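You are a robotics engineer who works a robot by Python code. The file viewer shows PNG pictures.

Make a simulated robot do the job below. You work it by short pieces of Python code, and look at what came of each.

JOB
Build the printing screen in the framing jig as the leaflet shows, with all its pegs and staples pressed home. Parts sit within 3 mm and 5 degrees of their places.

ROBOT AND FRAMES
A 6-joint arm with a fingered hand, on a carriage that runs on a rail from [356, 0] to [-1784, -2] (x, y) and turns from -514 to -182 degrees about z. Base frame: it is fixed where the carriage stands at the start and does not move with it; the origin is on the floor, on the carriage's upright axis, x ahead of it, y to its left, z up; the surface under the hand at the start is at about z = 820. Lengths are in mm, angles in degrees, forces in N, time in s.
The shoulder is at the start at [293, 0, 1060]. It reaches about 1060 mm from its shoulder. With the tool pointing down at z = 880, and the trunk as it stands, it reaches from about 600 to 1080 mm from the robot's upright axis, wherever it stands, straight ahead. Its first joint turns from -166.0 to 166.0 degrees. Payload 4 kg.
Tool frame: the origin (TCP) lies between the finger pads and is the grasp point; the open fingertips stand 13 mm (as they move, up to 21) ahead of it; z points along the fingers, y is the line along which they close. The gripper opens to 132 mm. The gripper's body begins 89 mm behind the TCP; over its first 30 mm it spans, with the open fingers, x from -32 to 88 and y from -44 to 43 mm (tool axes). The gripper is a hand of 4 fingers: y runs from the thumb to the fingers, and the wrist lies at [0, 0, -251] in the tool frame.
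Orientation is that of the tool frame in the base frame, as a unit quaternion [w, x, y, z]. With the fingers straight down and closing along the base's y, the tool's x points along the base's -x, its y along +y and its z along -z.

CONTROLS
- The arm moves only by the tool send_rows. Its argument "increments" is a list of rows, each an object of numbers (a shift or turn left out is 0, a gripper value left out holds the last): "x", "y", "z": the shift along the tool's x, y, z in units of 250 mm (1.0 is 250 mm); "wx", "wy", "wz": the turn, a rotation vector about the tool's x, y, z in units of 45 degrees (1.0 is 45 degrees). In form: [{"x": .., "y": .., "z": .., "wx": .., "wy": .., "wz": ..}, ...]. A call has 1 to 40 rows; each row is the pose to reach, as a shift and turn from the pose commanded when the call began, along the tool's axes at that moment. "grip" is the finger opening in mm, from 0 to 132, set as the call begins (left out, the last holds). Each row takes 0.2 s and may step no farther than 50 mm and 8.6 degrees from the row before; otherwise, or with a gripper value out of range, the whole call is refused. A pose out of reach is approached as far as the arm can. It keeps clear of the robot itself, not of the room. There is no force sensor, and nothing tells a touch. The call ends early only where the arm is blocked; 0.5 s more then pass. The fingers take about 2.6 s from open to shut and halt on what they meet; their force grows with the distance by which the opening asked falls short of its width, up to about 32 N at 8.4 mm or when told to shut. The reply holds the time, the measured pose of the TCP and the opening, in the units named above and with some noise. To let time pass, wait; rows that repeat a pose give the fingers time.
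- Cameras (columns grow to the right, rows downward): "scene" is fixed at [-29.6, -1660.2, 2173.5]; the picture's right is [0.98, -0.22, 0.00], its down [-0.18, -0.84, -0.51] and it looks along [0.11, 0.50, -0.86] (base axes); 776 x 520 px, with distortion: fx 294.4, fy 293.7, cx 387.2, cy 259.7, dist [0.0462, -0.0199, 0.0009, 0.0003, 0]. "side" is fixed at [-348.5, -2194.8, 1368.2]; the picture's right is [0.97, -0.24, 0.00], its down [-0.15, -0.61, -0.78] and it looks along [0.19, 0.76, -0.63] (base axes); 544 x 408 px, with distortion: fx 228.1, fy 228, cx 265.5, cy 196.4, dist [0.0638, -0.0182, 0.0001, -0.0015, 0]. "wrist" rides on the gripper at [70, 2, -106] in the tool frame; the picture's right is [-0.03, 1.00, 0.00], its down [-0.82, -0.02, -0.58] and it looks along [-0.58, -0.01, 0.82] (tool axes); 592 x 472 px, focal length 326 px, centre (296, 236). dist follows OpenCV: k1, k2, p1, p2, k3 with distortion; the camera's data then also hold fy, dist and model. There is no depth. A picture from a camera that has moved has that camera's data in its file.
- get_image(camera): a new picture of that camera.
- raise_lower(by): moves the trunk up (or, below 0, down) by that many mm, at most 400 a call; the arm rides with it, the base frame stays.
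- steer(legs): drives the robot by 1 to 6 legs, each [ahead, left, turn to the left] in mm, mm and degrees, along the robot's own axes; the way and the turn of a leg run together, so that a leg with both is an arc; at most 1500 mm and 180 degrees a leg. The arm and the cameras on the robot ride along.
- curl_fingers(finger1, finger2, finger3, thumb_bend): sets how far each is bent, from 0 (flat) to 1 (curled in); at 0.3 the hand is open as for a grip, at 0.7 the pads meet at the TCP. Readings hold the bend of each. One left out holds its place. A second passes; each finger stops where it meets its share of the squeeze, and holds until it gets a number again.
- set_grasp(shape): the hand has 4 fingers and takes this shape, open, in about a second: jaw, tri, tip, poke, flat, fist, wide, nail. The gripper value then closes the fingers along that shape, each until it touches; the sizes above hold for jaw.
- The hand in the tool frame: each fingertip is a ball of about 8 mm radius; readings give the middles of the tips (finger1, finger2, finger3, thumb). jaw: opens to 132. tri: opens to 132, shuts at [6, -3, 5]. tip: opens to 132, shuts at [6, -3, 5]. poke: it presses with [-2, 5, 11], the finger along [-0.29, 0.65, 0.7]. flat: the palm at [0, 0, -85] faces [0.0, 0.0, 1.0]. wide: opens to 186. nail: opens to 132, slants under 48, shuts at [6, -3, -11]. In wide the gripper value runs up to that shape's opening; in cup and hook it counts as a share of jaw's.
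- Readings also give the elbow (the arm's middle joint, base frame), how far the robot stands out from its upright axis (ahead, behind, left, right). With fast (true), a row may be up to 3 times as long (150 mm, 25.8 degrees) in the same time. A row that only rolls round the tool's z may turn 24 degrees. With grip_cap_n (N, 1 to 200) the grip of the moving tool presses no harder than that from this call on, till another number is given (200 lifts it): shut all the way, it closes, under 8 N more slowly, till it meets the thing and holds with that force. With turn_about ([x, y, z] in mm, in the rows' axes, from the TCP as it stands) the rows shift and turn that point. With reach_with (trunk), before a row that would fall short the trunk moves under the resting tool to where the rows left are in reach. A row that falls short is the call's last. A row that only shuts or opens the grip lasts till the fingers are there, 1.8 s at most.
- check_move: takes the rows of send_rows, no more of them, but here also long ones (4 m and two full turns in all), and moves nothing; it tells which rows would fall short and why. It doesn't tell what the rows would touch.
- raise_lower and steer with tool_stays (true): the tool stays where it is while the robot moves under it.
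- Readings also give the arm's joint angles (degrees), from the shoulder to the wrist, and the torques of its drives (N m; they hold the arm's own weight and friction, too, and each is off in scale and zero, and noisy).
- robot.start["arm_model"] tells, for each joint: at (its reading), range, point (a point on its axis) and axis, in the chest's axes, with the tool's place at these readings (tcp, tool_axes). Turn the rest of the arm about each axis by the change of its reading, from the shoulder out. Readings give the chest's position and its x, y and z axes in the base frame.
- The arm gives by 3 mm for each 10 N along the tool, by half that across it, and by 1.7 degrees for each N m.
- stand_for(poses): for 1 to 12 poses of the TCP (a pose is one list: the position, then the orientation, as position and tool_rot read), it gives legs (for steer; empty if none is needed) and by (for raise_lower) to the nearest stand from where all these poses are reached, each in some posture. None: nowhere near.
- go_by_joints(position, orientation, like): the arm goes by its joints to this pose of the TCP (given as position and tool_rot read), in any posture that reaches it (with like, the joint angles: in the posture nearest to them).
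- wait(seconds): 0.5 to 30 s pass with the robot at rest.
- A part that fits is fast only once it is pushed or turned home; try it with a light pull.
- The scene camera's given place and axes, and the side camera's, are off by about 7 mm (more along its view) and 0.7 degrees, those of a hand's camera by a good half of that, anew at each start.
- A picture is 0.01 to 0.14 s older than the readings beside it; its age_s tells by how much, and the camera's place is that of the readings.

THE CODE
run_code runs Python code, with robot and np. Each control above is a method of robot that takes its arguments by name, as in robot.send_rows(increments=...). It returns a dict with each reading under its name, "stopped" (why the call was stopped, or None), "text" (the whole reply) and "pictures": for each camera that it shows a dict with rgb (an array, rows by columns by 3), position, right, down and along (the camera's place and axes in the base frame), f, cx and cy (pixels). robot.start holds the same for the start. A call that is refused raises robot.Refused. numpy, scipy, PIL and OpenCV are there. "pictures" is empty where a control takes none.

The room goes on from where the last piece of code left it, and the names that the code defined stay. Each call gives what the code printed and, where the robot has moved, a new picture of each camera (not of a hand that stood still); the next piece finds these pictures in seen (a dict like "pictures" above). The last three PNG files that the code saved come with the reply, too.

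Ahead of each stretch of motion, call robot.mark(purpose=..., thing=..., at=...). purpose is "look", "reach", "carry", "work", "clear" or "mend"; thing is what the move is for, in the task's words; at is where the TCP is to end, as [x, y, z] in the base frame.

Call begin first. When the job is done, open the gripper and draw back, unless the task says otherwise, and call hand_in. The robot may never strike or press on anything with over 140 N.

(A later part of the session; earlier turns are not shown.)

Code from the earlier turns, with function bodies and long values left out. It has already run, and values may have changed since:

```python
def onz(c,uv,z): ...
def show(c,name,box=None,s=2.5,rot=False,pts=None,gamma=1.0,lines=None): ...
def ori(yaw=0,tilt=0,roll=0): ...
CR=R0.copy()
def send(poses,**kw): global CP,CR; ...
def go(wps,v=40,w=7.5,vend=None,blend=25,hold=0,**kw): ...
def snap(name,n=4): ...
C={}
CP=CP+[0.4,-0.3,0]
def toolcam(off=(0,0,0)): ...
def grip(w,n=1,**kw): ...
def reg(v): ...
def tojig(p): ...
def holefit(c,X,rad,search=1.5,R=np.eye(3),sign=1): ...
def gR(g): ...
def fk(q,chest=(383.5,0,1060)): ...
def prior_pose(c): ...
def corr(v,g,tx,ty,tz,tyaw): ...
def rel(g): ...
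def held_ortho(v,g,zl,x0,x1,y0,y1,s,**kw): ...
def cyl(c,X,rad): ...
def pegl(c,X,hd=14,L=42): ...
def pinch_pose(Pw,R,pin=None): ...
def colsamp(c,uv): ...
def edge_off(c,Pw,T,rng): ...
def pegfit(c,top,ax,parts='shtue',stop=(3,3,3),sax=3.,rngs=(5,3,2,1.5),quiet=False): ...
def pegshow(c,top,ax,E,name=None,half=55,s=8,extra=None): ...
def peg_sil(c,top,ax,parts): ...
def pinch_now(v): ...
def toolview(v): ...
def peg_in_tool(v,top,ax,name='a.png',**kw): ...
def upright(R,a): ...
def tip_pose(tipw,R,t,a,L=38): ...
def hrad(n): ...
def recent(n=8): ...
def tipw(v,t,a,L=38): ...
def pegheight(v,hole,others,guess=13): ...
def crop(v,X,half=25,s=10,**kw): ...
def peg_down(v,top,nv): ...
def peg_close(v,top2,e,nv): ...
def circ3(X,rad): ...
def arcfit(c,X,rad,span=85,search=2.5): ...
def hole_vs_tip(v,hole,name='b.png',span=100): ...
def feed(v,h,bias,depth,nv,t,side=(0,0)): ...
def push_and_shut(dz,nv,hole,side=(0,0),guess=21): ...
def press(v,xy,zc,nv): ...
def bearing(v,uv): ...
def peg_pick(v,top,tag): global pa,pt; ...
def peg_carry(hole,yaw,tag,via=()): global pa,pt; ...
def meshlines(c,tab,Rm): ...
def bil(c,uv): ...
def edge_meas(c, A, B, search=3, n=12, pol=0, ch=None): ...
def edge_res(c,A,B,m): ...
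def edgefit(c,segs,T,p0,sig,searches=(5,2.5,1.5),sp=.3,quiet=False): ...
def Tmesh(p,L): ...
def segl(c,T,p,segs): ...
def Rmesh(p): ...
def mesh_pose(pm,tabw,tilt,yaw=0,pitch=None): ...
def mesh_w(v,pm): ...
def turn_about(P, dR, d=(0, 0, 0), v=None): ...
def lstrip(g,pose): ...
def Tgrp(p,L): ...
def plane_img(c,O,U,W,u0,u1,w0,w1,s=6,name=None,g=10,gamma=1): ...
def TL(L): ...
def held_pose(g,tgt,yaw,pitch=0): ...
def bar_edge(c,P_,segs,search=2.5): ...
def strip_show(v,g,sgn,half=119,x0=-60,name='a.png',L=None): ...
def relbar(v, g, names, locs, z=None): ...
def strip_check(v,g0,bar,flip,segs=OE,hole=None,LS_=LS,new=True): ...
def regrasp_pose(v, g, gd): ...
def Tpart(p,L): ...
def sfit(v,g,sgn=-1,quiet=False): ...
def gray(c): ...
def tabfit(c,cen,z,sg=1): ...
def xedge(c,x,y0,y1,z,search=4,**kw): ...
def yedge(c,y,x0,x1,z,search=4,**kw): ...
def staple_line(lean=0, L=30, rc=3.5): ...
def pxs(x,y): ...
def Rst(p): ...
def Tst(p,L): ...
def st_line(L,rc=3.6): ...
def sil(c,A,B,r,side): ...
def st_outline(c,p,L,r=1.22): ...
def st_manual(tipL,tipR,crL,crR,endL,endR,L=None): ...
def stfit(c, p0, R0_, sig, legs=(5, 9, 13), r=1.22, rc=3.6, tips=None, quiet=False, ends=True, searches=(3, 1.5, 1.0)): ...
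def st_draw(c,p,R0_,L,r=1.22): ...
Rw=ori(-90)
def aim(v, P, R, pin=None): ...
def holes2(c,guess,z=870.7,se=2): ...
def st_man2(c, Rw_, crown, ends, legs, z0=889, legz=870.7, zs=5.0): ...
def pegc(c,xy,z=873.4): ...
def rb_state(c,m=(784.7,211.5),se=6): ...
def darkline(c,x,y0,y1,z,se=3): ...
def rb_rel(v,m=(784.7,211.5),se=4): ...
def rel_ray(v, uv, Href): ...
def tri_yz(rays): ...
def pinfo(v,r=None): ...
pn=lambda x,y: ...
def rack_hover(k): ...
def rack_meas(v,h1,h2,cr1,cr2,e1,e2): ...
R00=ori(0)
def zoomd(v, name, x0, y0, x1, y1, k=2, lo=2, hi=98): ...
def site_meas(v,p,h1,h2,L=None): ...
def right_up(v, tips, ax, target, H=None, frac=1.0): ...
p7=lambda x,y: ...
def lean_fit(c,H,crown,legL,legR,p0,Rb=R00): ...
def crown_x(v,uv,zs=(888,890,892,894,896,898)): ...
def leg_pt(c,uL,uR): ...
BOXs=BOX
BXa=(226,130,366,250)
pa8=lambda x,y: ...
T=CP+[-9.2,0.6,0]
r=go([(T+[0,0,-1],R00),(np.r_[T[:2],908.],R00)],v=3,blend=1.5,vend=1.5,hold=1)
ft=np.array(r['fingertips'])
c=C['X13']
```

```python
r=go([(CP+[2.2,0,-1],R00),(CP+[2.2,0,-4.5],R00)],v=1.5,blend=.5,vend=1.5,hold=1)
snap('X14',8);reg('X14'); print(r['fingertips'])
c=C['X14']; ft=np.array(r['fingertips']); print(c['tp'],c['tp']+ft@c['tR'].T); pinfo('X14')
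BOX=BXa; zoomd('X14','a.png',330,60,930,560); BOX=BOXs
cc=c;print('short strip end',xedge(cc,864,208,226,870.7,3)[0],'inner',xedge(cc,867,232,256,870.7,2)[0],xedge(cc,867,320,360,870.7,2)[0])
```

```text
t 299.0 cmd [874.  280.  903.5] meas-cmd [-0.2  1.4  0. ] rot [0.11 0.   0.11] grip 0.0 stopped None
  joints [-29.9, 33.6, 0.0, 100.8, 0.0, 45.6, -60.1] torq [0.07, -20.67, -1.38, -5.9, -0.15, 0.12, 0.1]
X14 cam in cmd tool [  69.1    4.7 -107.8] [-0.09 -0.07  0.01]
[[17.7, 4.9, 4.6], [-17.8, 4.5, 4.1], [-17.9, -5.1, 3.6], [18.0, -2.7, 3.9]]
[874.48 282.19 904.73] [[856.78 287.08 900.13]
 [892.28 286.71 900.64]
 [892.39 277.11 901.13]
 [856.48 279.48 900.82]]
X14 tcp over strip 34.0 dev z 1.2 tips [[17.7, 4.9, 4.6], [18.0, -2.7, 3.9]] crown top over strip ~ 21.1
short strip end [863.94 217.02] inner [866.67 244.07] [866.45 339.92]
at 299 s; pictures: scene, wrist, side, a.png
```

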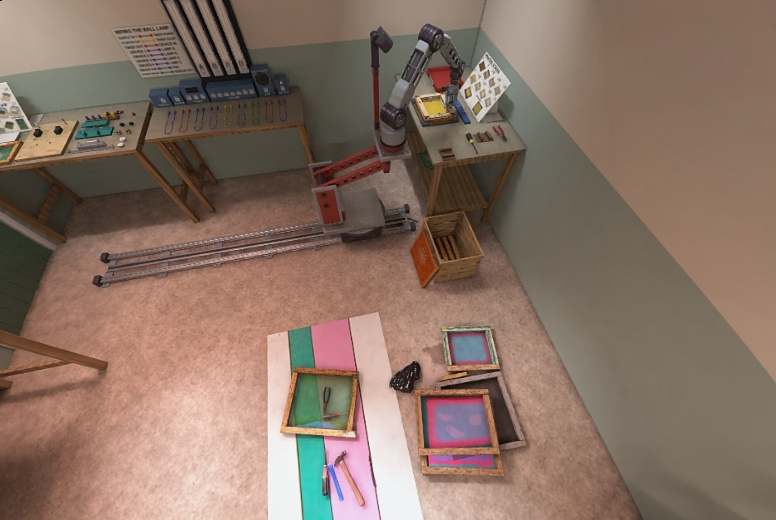

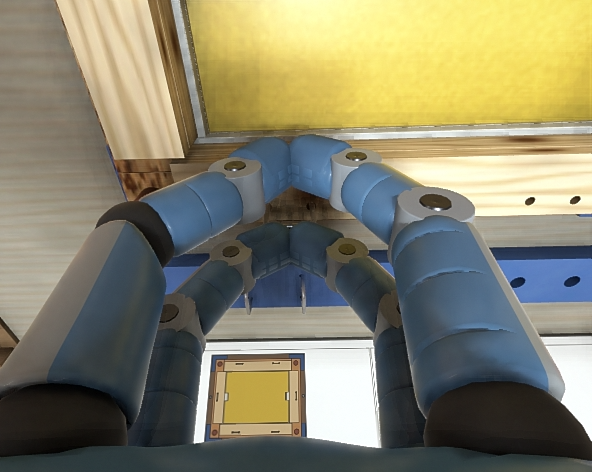

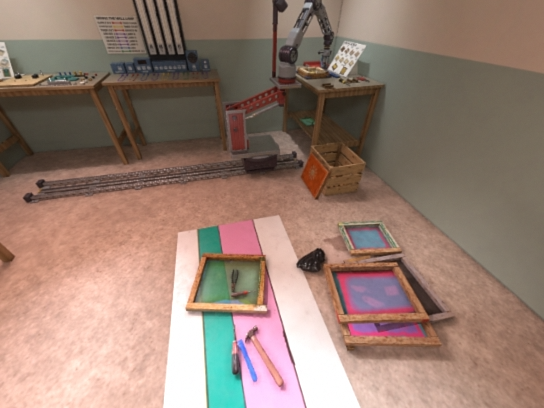

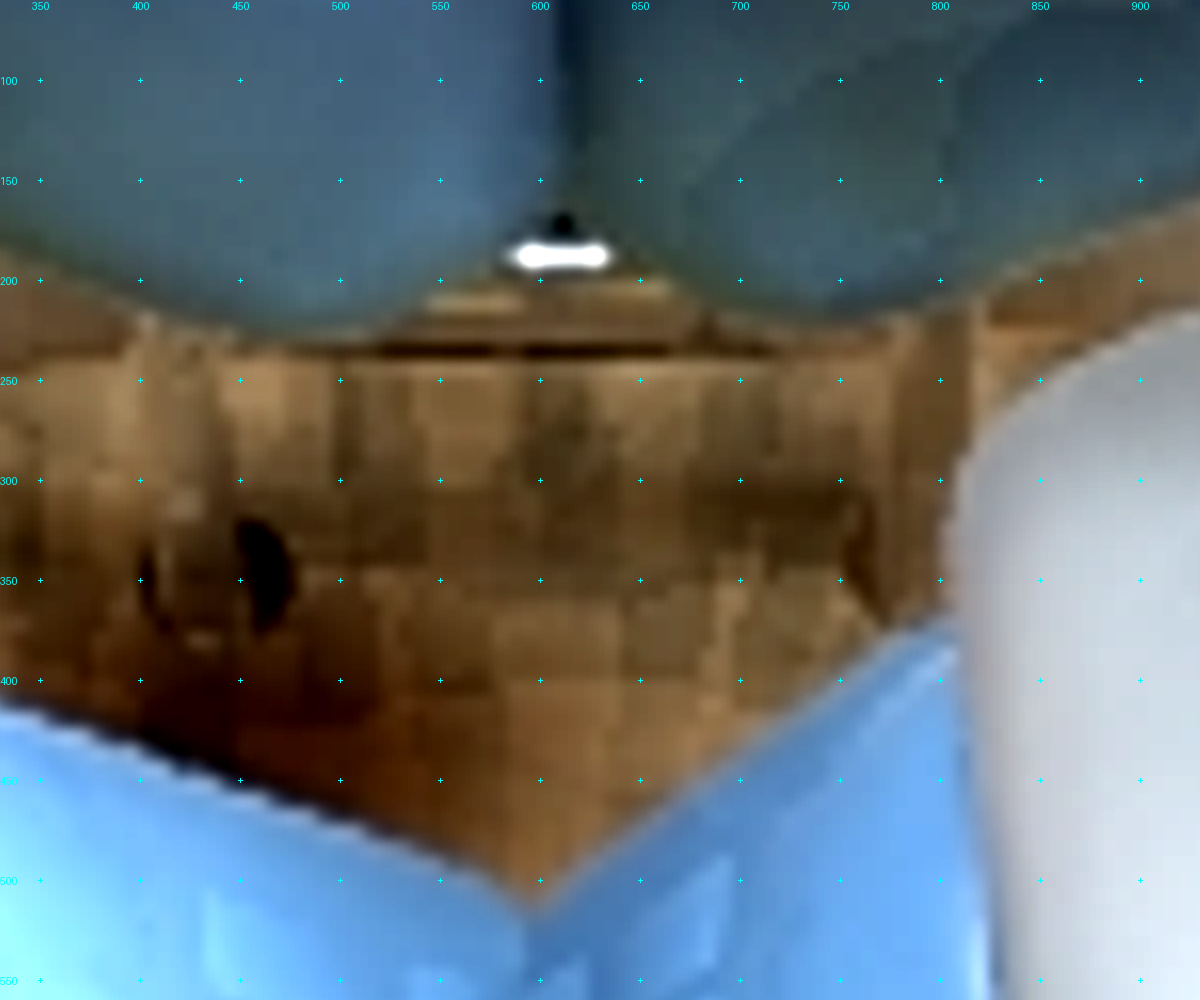

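```python
r=go([(CP+[0,-0.5,-12],R00)],v=2.5,vend=2,hold=1)
snap('X15',6);reg('X15'); print(r['fingertips'])
c=C['X15']; ft=np.array(r['fingertips']); print(c['tp'],c['tp']+ft@c['tR'].T); pinfo('X15')
BOX=BXa; zoomd('X15','a.png',330,60,930,560); BOX=BOXs
cc=c;print('short strip end',xedge(cc,864,208,226,870.7,3)[0],'inner',xedge(cc,867,232,256,870.7,2)[0],xedge(cc,867,320,360,870.7,2)[0])
```

```text
t 300.3 cmd [874.  279.5 891.5] meas-cmd [0.6 0.8 5.2] rot [ 0.11 -0.34  0.  ] grip 0.0 stopped None
  joints [-29.9, 34.3, 0.0, 101.1, 0.0, 44.3, -60.1] torq [0.79, -16.83, -1.16, -3.61, -0.28, -0.11, 0.03]
X15 cam in cmd tool [  69.5    5.3 -110.7] [-0.09 -0.15  0.04]
[[17.7, 4.9, 4.6], [-17.8, 4.5, 4.1], [-17.9, -5.1, 3.6], [18.0, -2.7, 3.9]]
[875.   282.07 896.74] [[857.32 286.98 892.08]
 [892.82 286.57 892.73]
 [892.92 276.97 893.21]
 [857.02 279.38 892.76]]
X15 tcp over strip 26.0 dev z 5.2 tips [[17.7, 4.9, 4.6], [18.0, -2.7, 3.9]] crown top over strip ~ 13.1
short strip end [863.3  217.21] inner [866.04 244.18] [865.98 339.81]
at 300 s; pictures: scene, wrist, side, a.png
```

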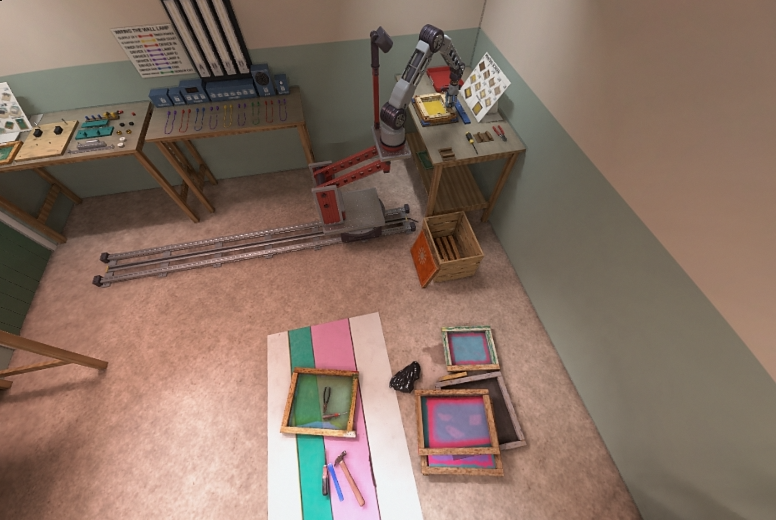

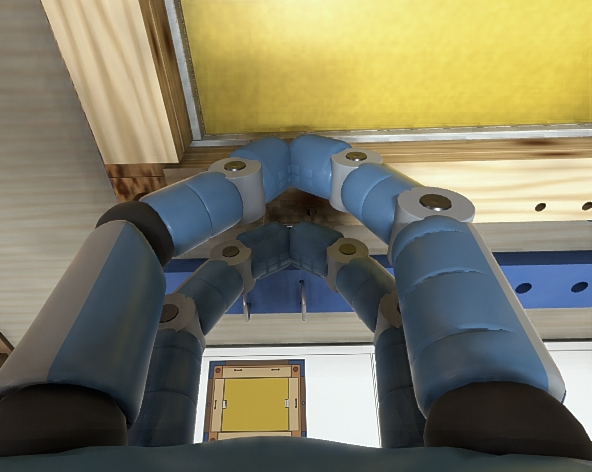

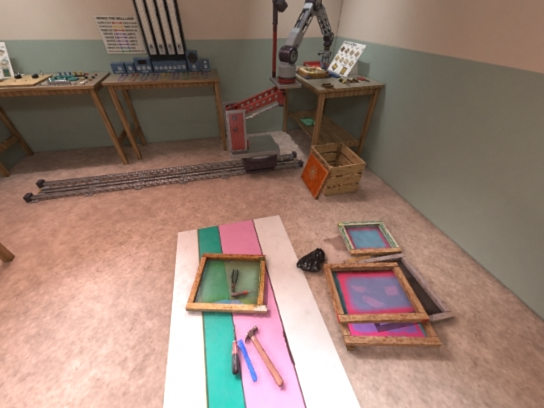

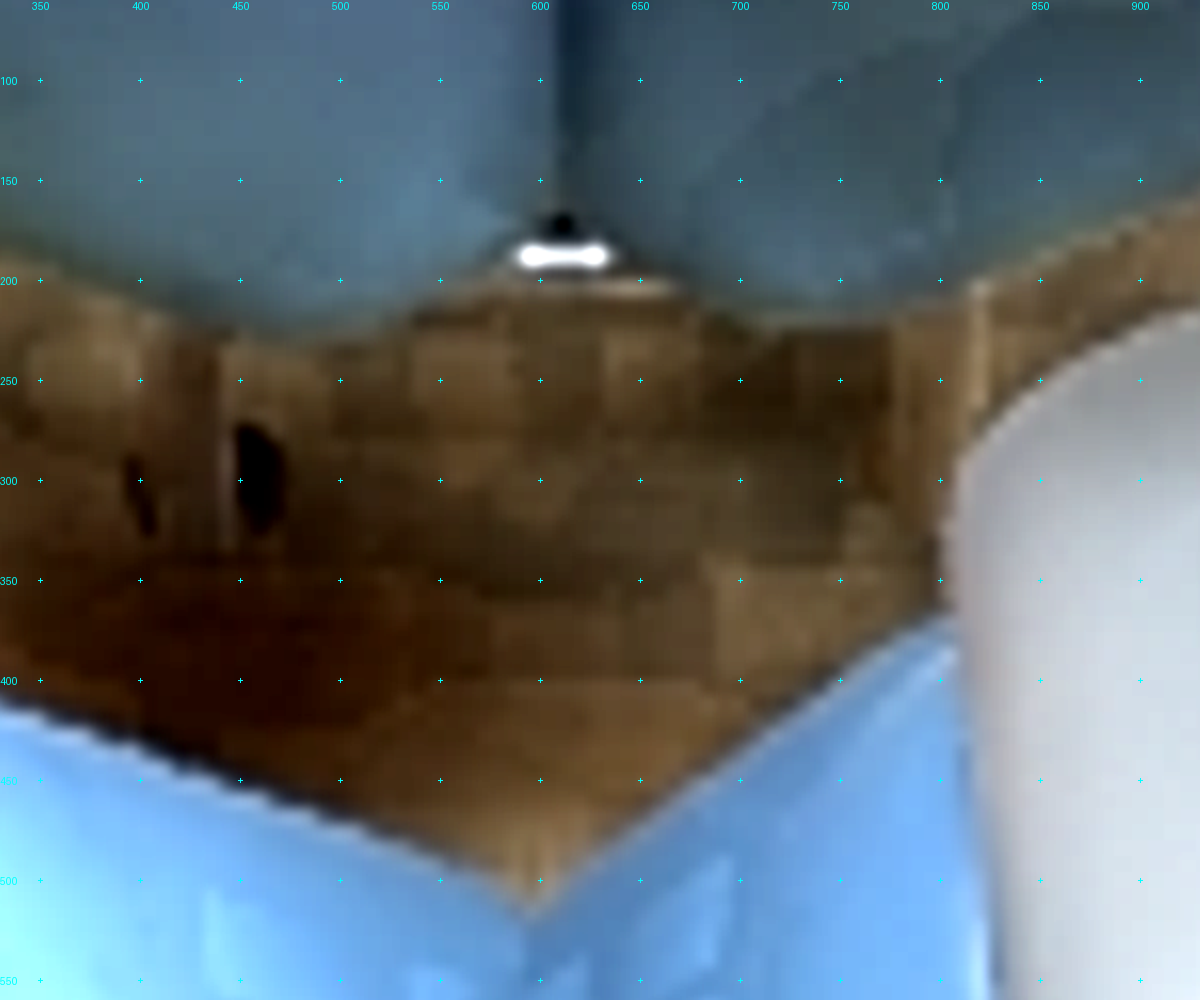

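```python
r=go([(CP+[0,0,-8],R00)],v=3,vend=2,hold=1)
snap('X16',6);reg('X16'); print(r['fingertips'])
c=C['X16']; ft=np.array(r['fingertips']); print(c['tp'],c['tp']+ft@c['tR'].T); pinfo('X16')
BOX=BXa; zoomd('X16','a.png',330,60,930,560); BOX=BOXs
cc=c;print('short strip end',xedge(cc,864,208,226,870.7,3)[0],'inner',xedge(cc,867,232,256,870.7,2)[0],xedge(cc,867,320,360,870.7,2)[0])
```

```text
t 301.2 cmd [874.  279.5 883.5] meas-cmd [ 0.8  1.8 12.4] rot [ 0.23 -0.8   0.  ] grip 0.0 stopped None
  joints [-29.9, 34.3, 0.0, 101.5, -0.3, 43.5, -59.8] torq [-0.58, -7.68, -1.12, 0.83, -0.06, -0.24, 0.08]
X16 cam in cmd tool [  71.2    3.7 -118.4] [-0.24 -0.78  0.03]
[[17.7, 4.9, 4.6], [-17.4, 3.9, 3.0], [-18.1, -4.8, 2.4], [18.0, -2.7, 3.9]]
[874.76 281.24 895.65] [[857.12 286.16 890.83]
 [892.2  285.14 892.89]
 [892.88 276.44 893.47]
 [856.81 278.56 891.5 ]]
X16 tcp over strip 24.9 dev z 12.1 tips [[17.7, 4.9, 4.6], [18.0, -2.7, 3.9]] crown top over strip ~ 12.0
short strip end [863.18 217.24] inner [866.5 244.1] [865.9  339.78]
at 301 s; pictures: scene, wrist, side, a.png
```

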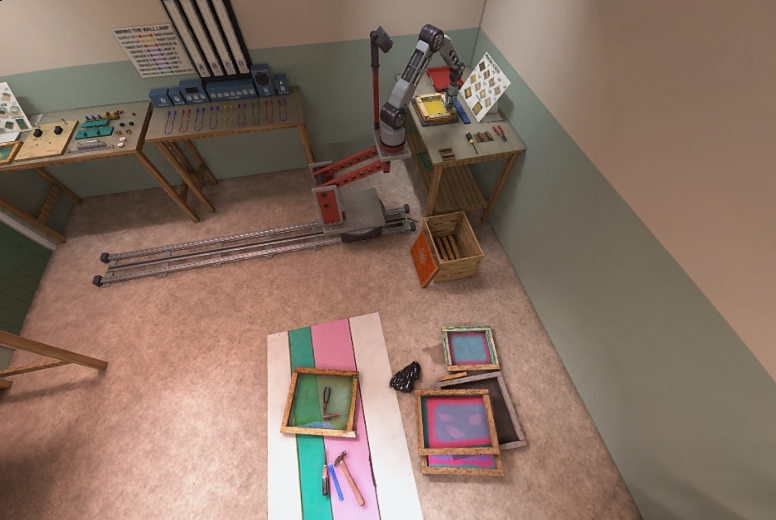

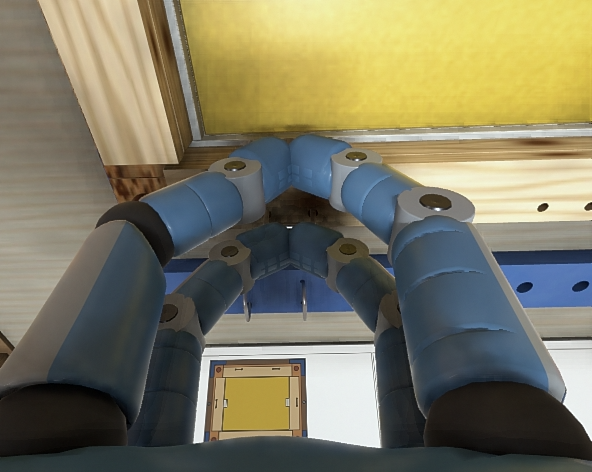

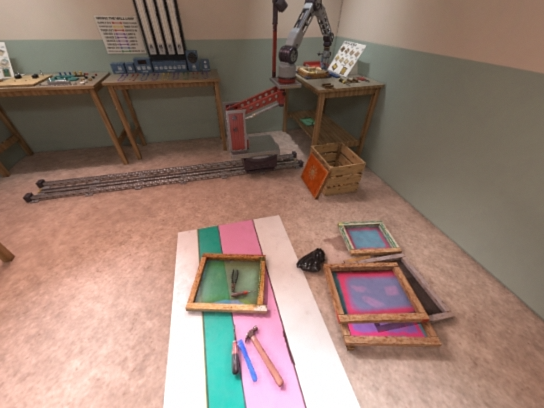

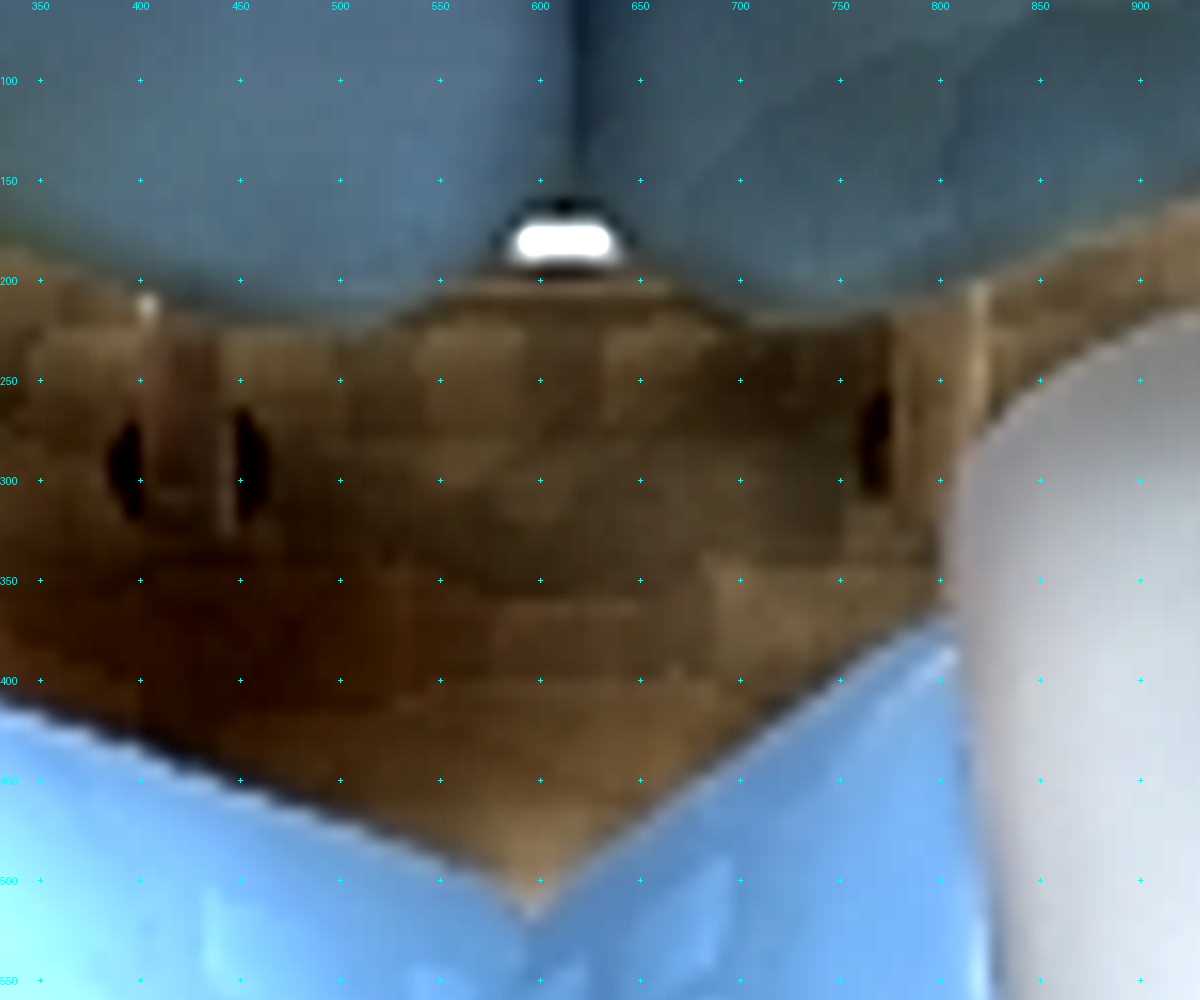

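```python
robot.mark(purpose='clear',thing='second staple',at=[874,279.5,906])
r=go([(np.array([874,279.5,906.]),R00)],v=12,vend=12)
def to_rack(k,via,dy=0.):
    T=np.array([981.4,166+40*(k-1)-19.15+dy,852.8])
    robot.mark(purpose='reach',thing=['','first','second','third','fourth','fifth','sixth'][k]+' staple',at=list(T))
    return go(via+[(T+[0,0,38],Rw),(T,Rw)],v=30,w=7.5,blend=12,vend=3,hold=1,grip=33)
r=to_rack(3,[(np.array([884,274,914.]),ori(-8)),(np.array([968,233,914.]),ori(-84))])
snap('Y1',6);reg('Y1'); print(r['fingertips'])
BOX=BOXs
show(C['Y1'],'a.png',BOX,8,rot=True)
```

```text
t 302.1 cmd [874.  279.5 906. ] meas-cmd [ 2.1  0.  -0.7] rot [0.   0.23 0.  ] grip 0.0 stopped None
  joints [-29.8, 33.6, 0.0, 100.8, 0.1, 45.8, -60.3] torq [0.56, -23.42, -1.06, -7.49, -0.07, 0.03, 0.02]
t 305.8 cmd [981.4  226.85 852.8 ] meas-cmd [ 0.9   1.25 -0.5 ] rot [0.   0.16 0.  ] grip 32.8 stopped None
  joints [-20.8, 46.1, 0.0, 85.8, 0.1, 48.2, 20.8] torq [0.17, -28.01, -1.33, -7.97, -0.14, -0.06, -0.03]
Y1 cam in cmd tool [  71.05    2.8  -106.5 ] [0.11 0.08 0.13]
[[17.9, 25.0, 5.0], [-17.8, 23.5, 5.0], [-17.7, -23.8, 5.0], [18.1, -24.4, 4.8]]
at 306 s; pictures: scene, wrist, side, a.png
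```

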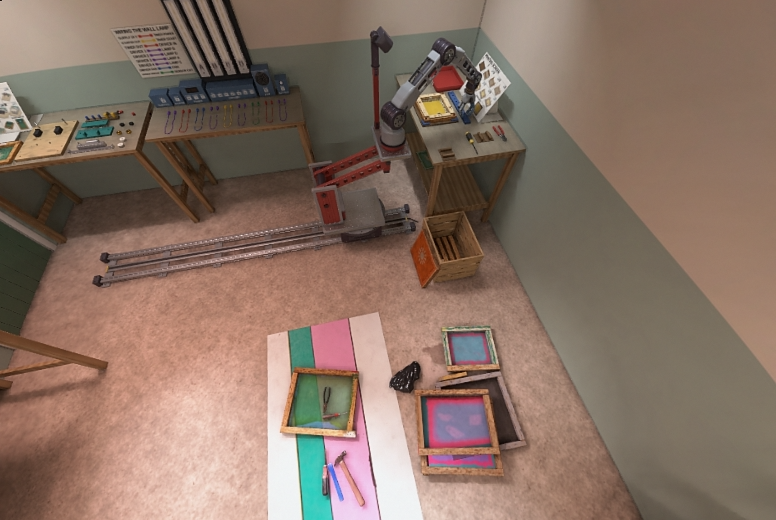

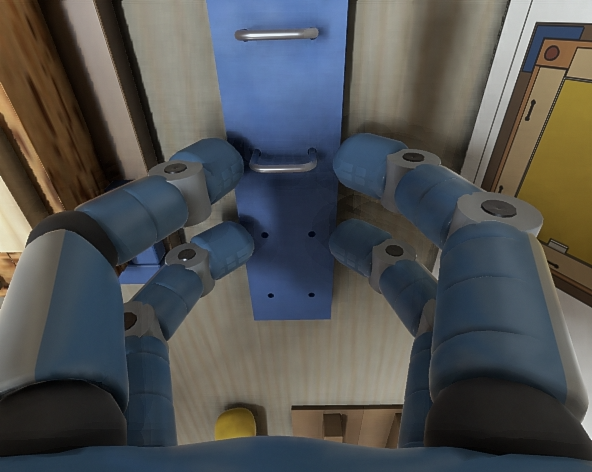

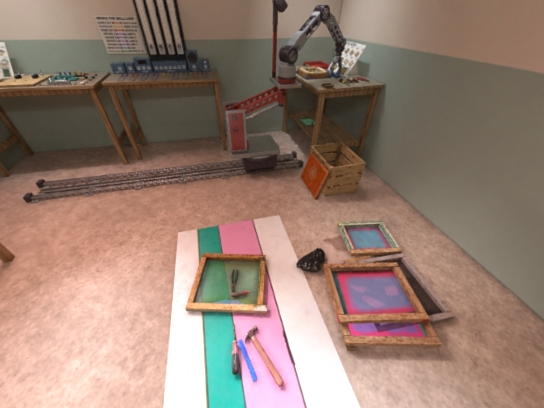

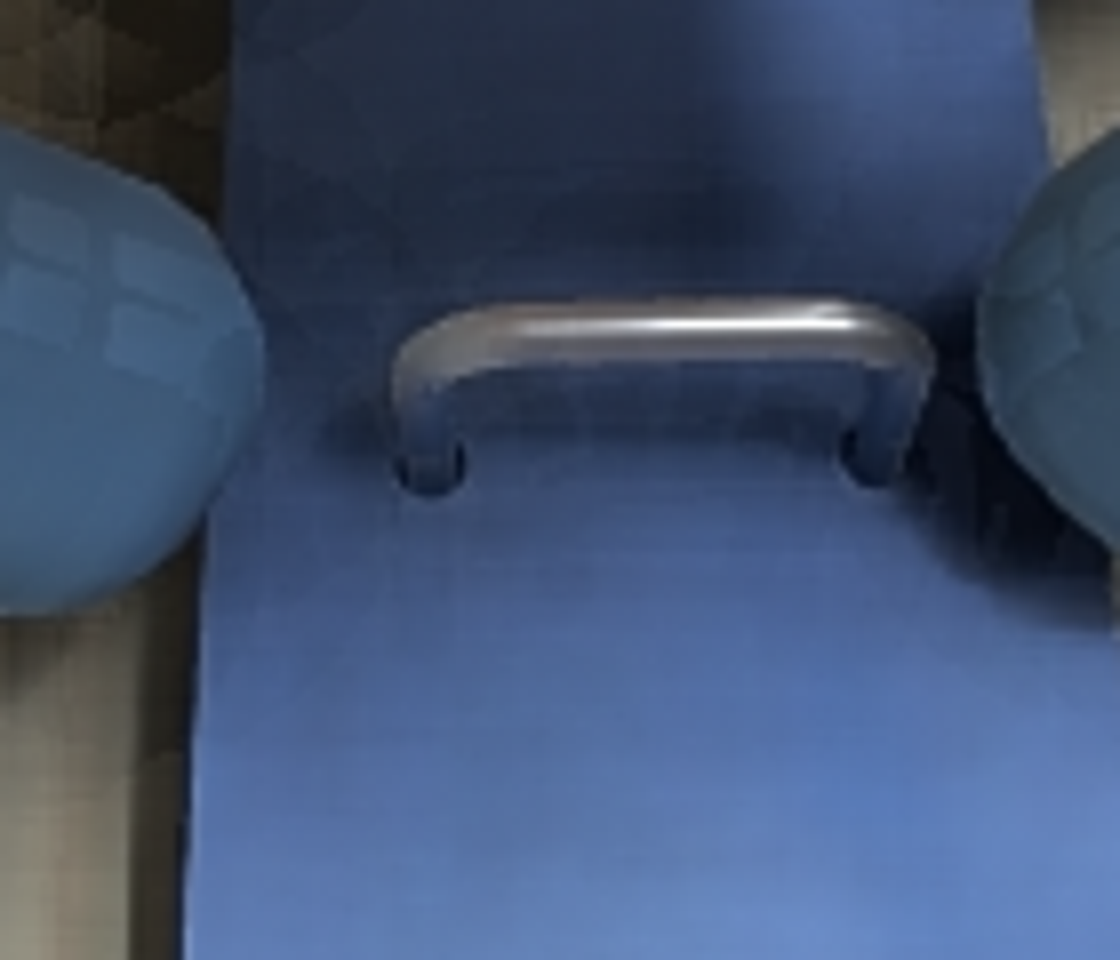

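```python
P=rack_meas('Y1',(430,464),(875,455),(520,335),(820,329),(392,372),(935,360))
r=send([(CP+[-1.2,1.2,0],CR)]*2)
snap('Y2',6);reg('Y2')
show(C['Y2'],'a.png',BOX,8,rot=True)
```

```text
holes [991.75 246.13 969.57 246.22] sep 22.17 mid [980.66 246.17] crown y 247.55 x 980.69 w 24.36 yaw -0.2 -0.2
legs at pinch height [980.69 247.17 847.3 ] in tool [19.21 -1.32  5.4 ] tool yaw -0.06
t 306.3 cmd [980.2  228.05 852.8 ] meas-cmd [ 2.4   0.45 -0.8 ] rot [0.   0.16 0.  ] grip 32.8 stopped None
  joints [-20.9, 46.0, 0.0, 85.9, 0.1, 48.2, 20.9] torq [0.19, -28.05, -1.58, -7.91, -0.19, -0.02, 0.01]
Y2 cam in cmd tool [  71.35    2.1  -106.4 ] [0.18 0.05 0.04]
at 306 s; pictures: scene, wrist, side, a.png
```

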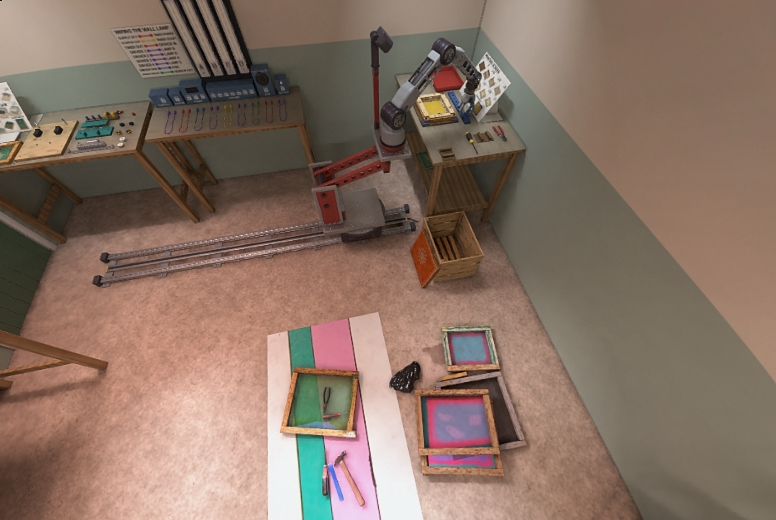

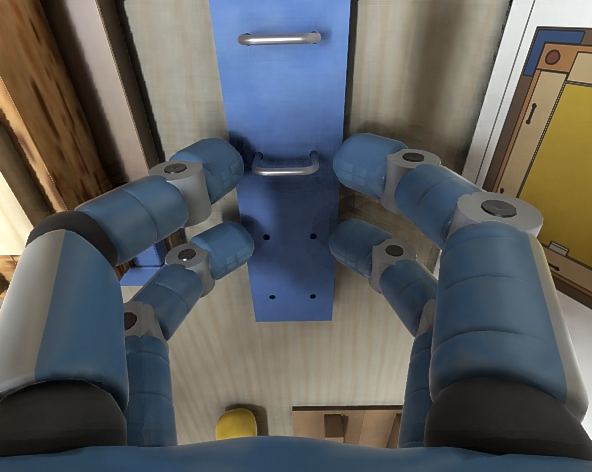

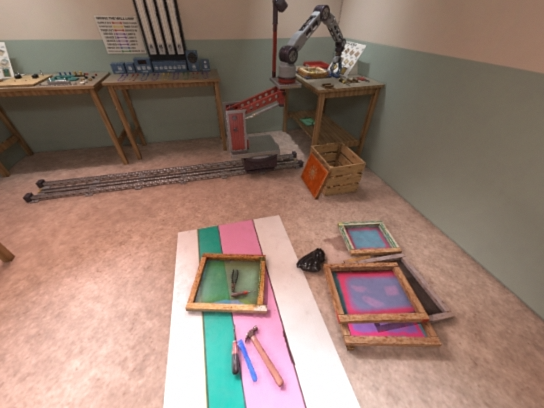

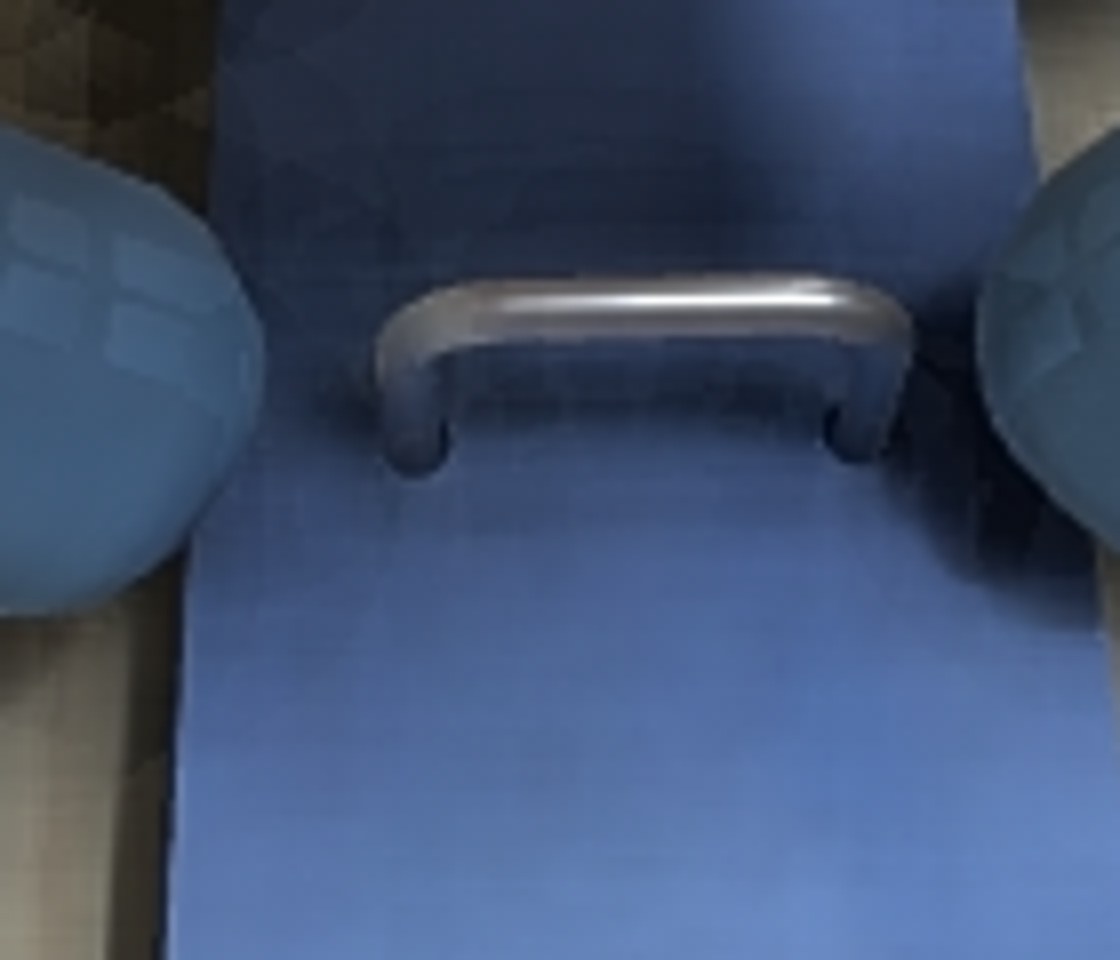

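```python
r=send([(CP+[-0.4,0,0],CR)]*3,grip=20,grip_cap_n=5); print(r['fingertips'])
r=grip(20,1,grip_cap_n=16)
snap('Y3');reg('Y3')
show(C['Y3'],'a.png',BOX,8,rot=True)
```

```text
t 307.8 cmd [979.8  228.05 852.8 ] meas-cmd [ 1.2  -0.25 -0.1 ] rot [0.   0.16 0.  ] grip 19.7 stopped None
  joints [-21.0, 45.9, 0.0, 86.1, 0.1, 48.1, 20.9] torq [0.14, -28.41, -1.29, -8.02, -0.12, -0.02, 0.04]
[[17.5, 18.0, 5.3], [-17.5, 10.1, 2.9], [-17.4, -9.7, 3.0], [17.9, -18.1, 5.4]]
t 308.5 cmd [979.8  228.05 852.8 ] meas-cmd [ 1.2  -0.25  0.1 ] rot [0.08 0.08 0.  ] grip 20.6 stopped None
  joints [-21.0, 45.9, 0.0, 86.1, 0.1, 48.1, 20.9] torq [-0.17, -27.82, -1.28, -8.02, -0.19, -0.05, 0.09]
  tips [[17.8, 18.7, 5.3], [-18.1, 15.0, 4.1], [-17.9, -15.4, 3.9], [18.0, -19.4, 4.6]] [0.64, 0.66, 0.66, 0.63]
Y3 cam in cmd tool [  70.65    2.   -106.4 ] [ 0.16  0.09 -0.07]
at 309 s; pictures: scene, wrist, side, a.png
```

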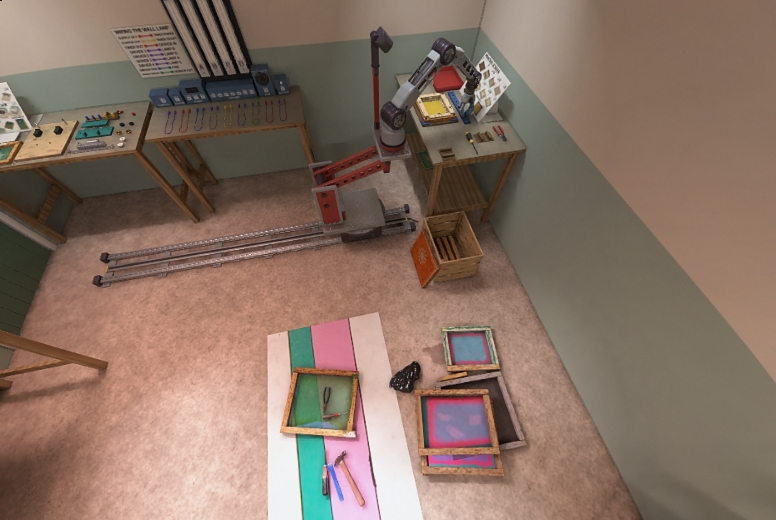

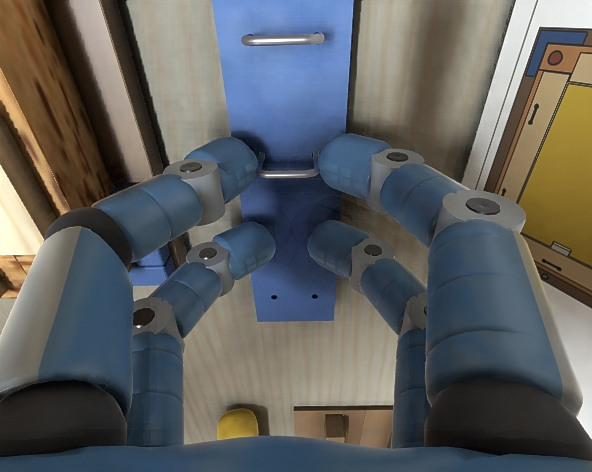

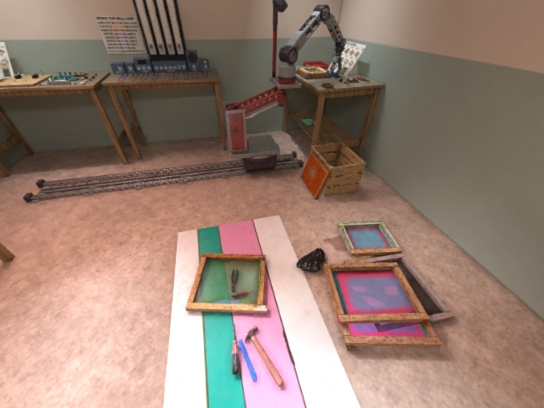

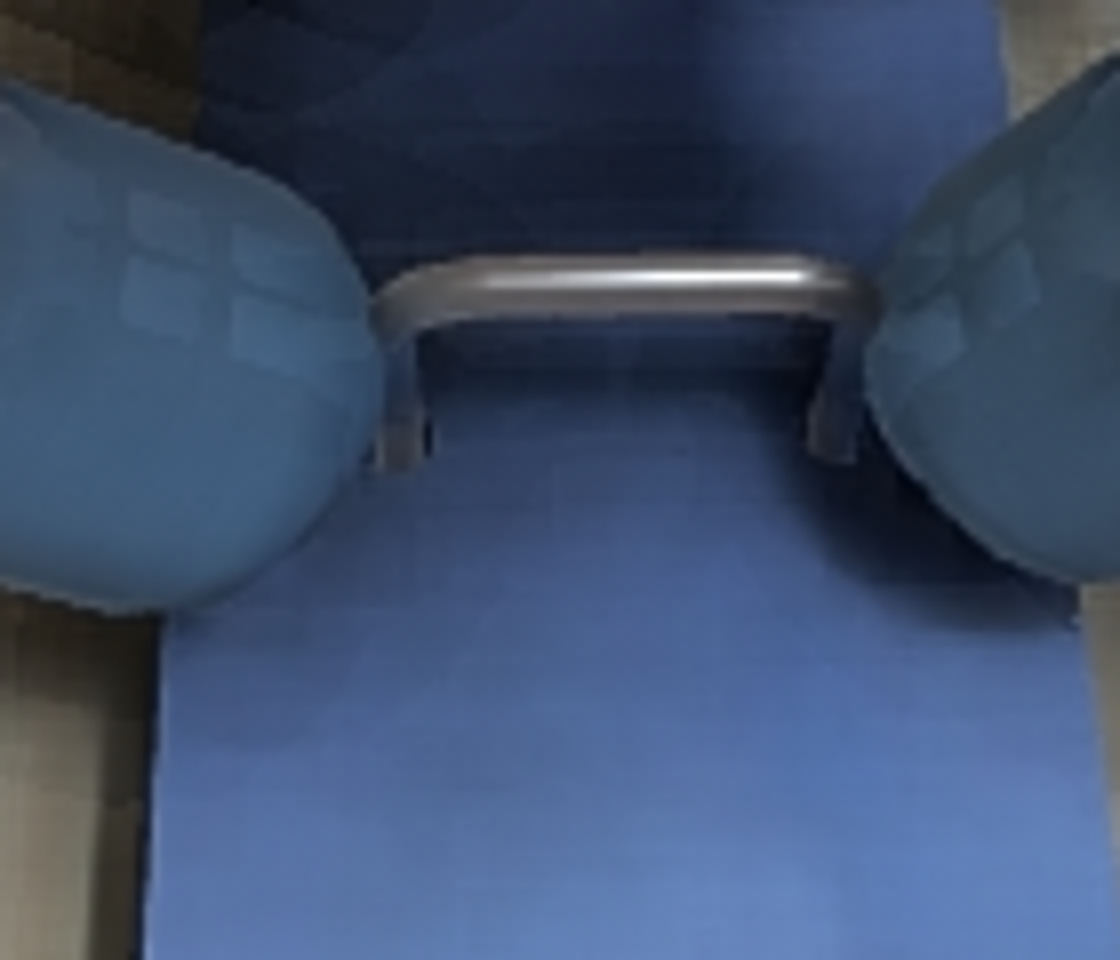

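```python
T=np.array([695.8,280.3,907.])
robot.mark(purpose='carry',thing='third staple',at=[695.8,280.3,895])
p0_=CP.copy()
r=go([(p0_+[0,0,14],Rw)],v=5,vend=5)
r=go([(np.r_[p0_[:2],899.],Rw),(np.array([962,232,921.]),ori(-84)),(np.array([704,278.5,921.]),ori(-2)),(T,R00)],v=28,w=7.5,blend=12,vend=4,hold=1)
snap('Y4',12);reg('Y4'); print(r['fingertips'])
zoomd('Y4','a.png',330,200,930,660)
```

```text
t 309.6 cmd [979.8  228.05 866.8 ] meas-cmd [ 0.7   2.05 -0.7 ] rot [-0.    0.16 -0.  ] grip 18.6 stopped None
  joints [-21.0, 44.8, 0.0, 85.9, 0.1, 49.4, 20.9] torq [-0.22, -28.32, -1.29, -7.98, -0.17, 0.09, 0.01]
t 313.4 cmd [695.8 280.3 907. ] meas-cmd [0.6 0.9 0. ] rot [0.23 0.34 0.  ] grip 19.9 stopped None
  joints [-41.7, 19.1, 0.0, 126.8, 0.9, 34.2, -49.0] torq [0.22, -17.33, -1.07, -6.69, -0.08, 0.17, -0.04]
Y4 cam in cmd tool [  67.5    2.5 -106. ] [-0.2   0.47  0.03]
[[18.1, 18.1, 4.6], [-17.8, 15.3, 4.1], [-18.2, -14.0, 3.5], [18.2, -18.5, 4.8]]
at 313 s; pictures: scene, wrist, side, a.png
```

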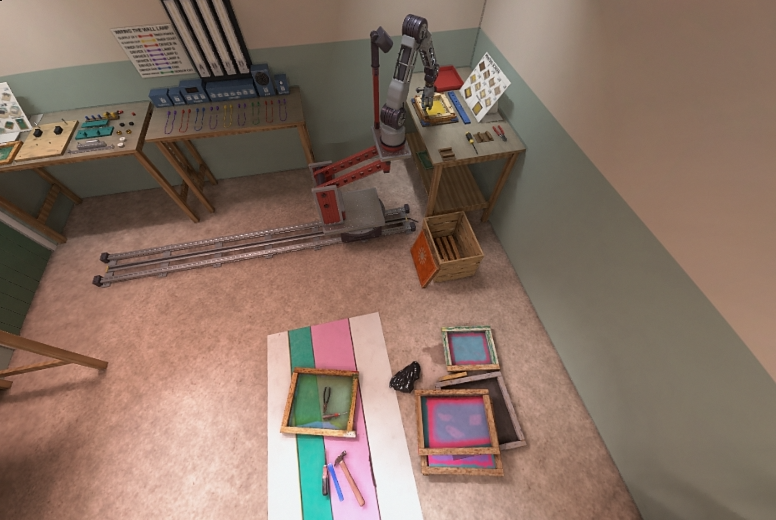

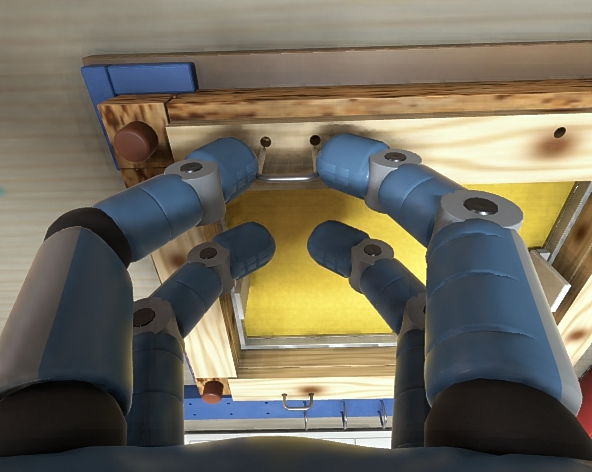

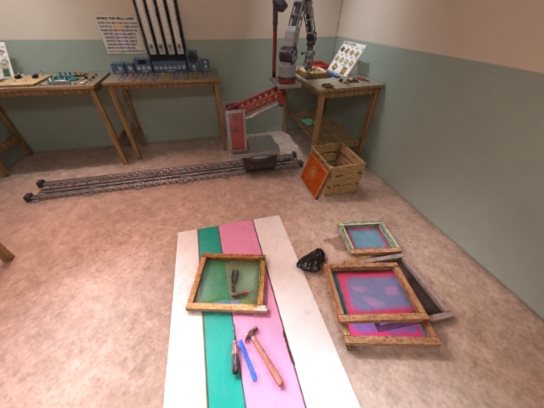

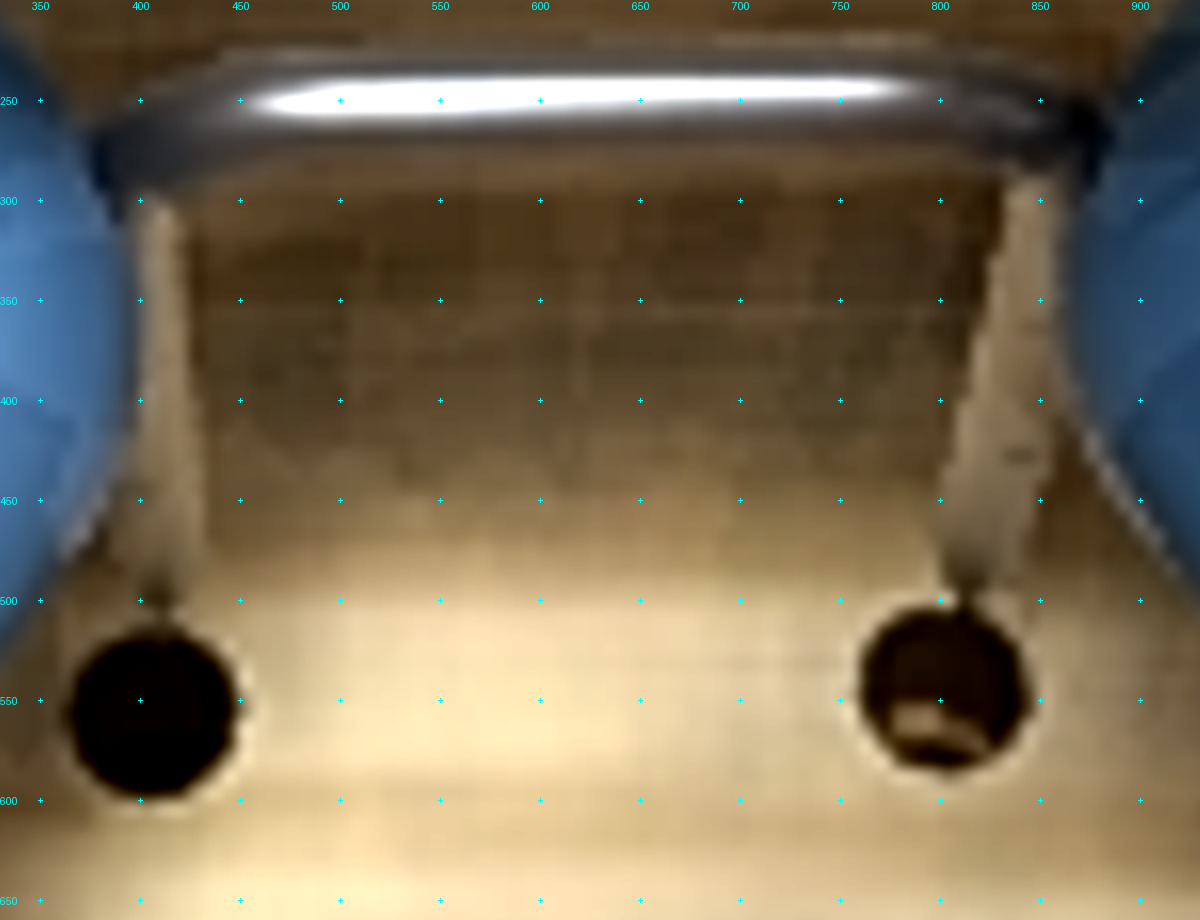

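```python
pS=st_manual((409,489),(816,481),(520,254),(760,247),(368,290),(890,278),L=29)
H,tips,cr,ax=site_meas('Y4',pS,(406,557),(801,545),29)
c=C['Y4']
print('bar hole far edge',onz(c,pxs(795,570),861.65)[:2]-[1.8,0]-H[1][:2])
print('near bar outer',xedge(c,663.6,240,330,861.65,3)[0],'strip outer',xedge(c,670.5,240,330,870.7,3)[0])
pS0=st_manual((409,489),(816,481),(520,254),(760,247),(368,290),(890,278))
show(toolview('Y4'),'a.png',BOX,8,rot=True,lines=st_outline(toolcam(),pS,29))
```

```text
staple [15.03 -0.06  0.76 -0.29 -0.01 -0.81 27.  ] [-0.4 -0.5  0.3  0.4 -0.6  0.5  1.2 -1.2  2.4  0.  -0.5]
holes [array([680.21, 293.09]), array([680.3 , 271.03])] [4.4 4.5]
tips [[681.56, 292.64, 877.5], [681.66, 270.64, 877.09]] crown [681.82 281.11 906.29] axis [-0.01  0.02 -1.  ] tips-holes [[1.35, -0.45, 6.8], [1.37, -0.38, 6.39]] hole sep 22.06
bar hole far edge [-0.2  -0.37]
near bar outer [664.94 285.15] strip outer [671.93 285.15]
staple [14.96 -0.07  0.9  -0.33  0.5  -0.88 28.36] [-0.  -0.4 -0.1  0.5 -0.6  0.5  1.1 -1.   2.5  0.5 -0.6]
at 313 s; pictures: a.png
```

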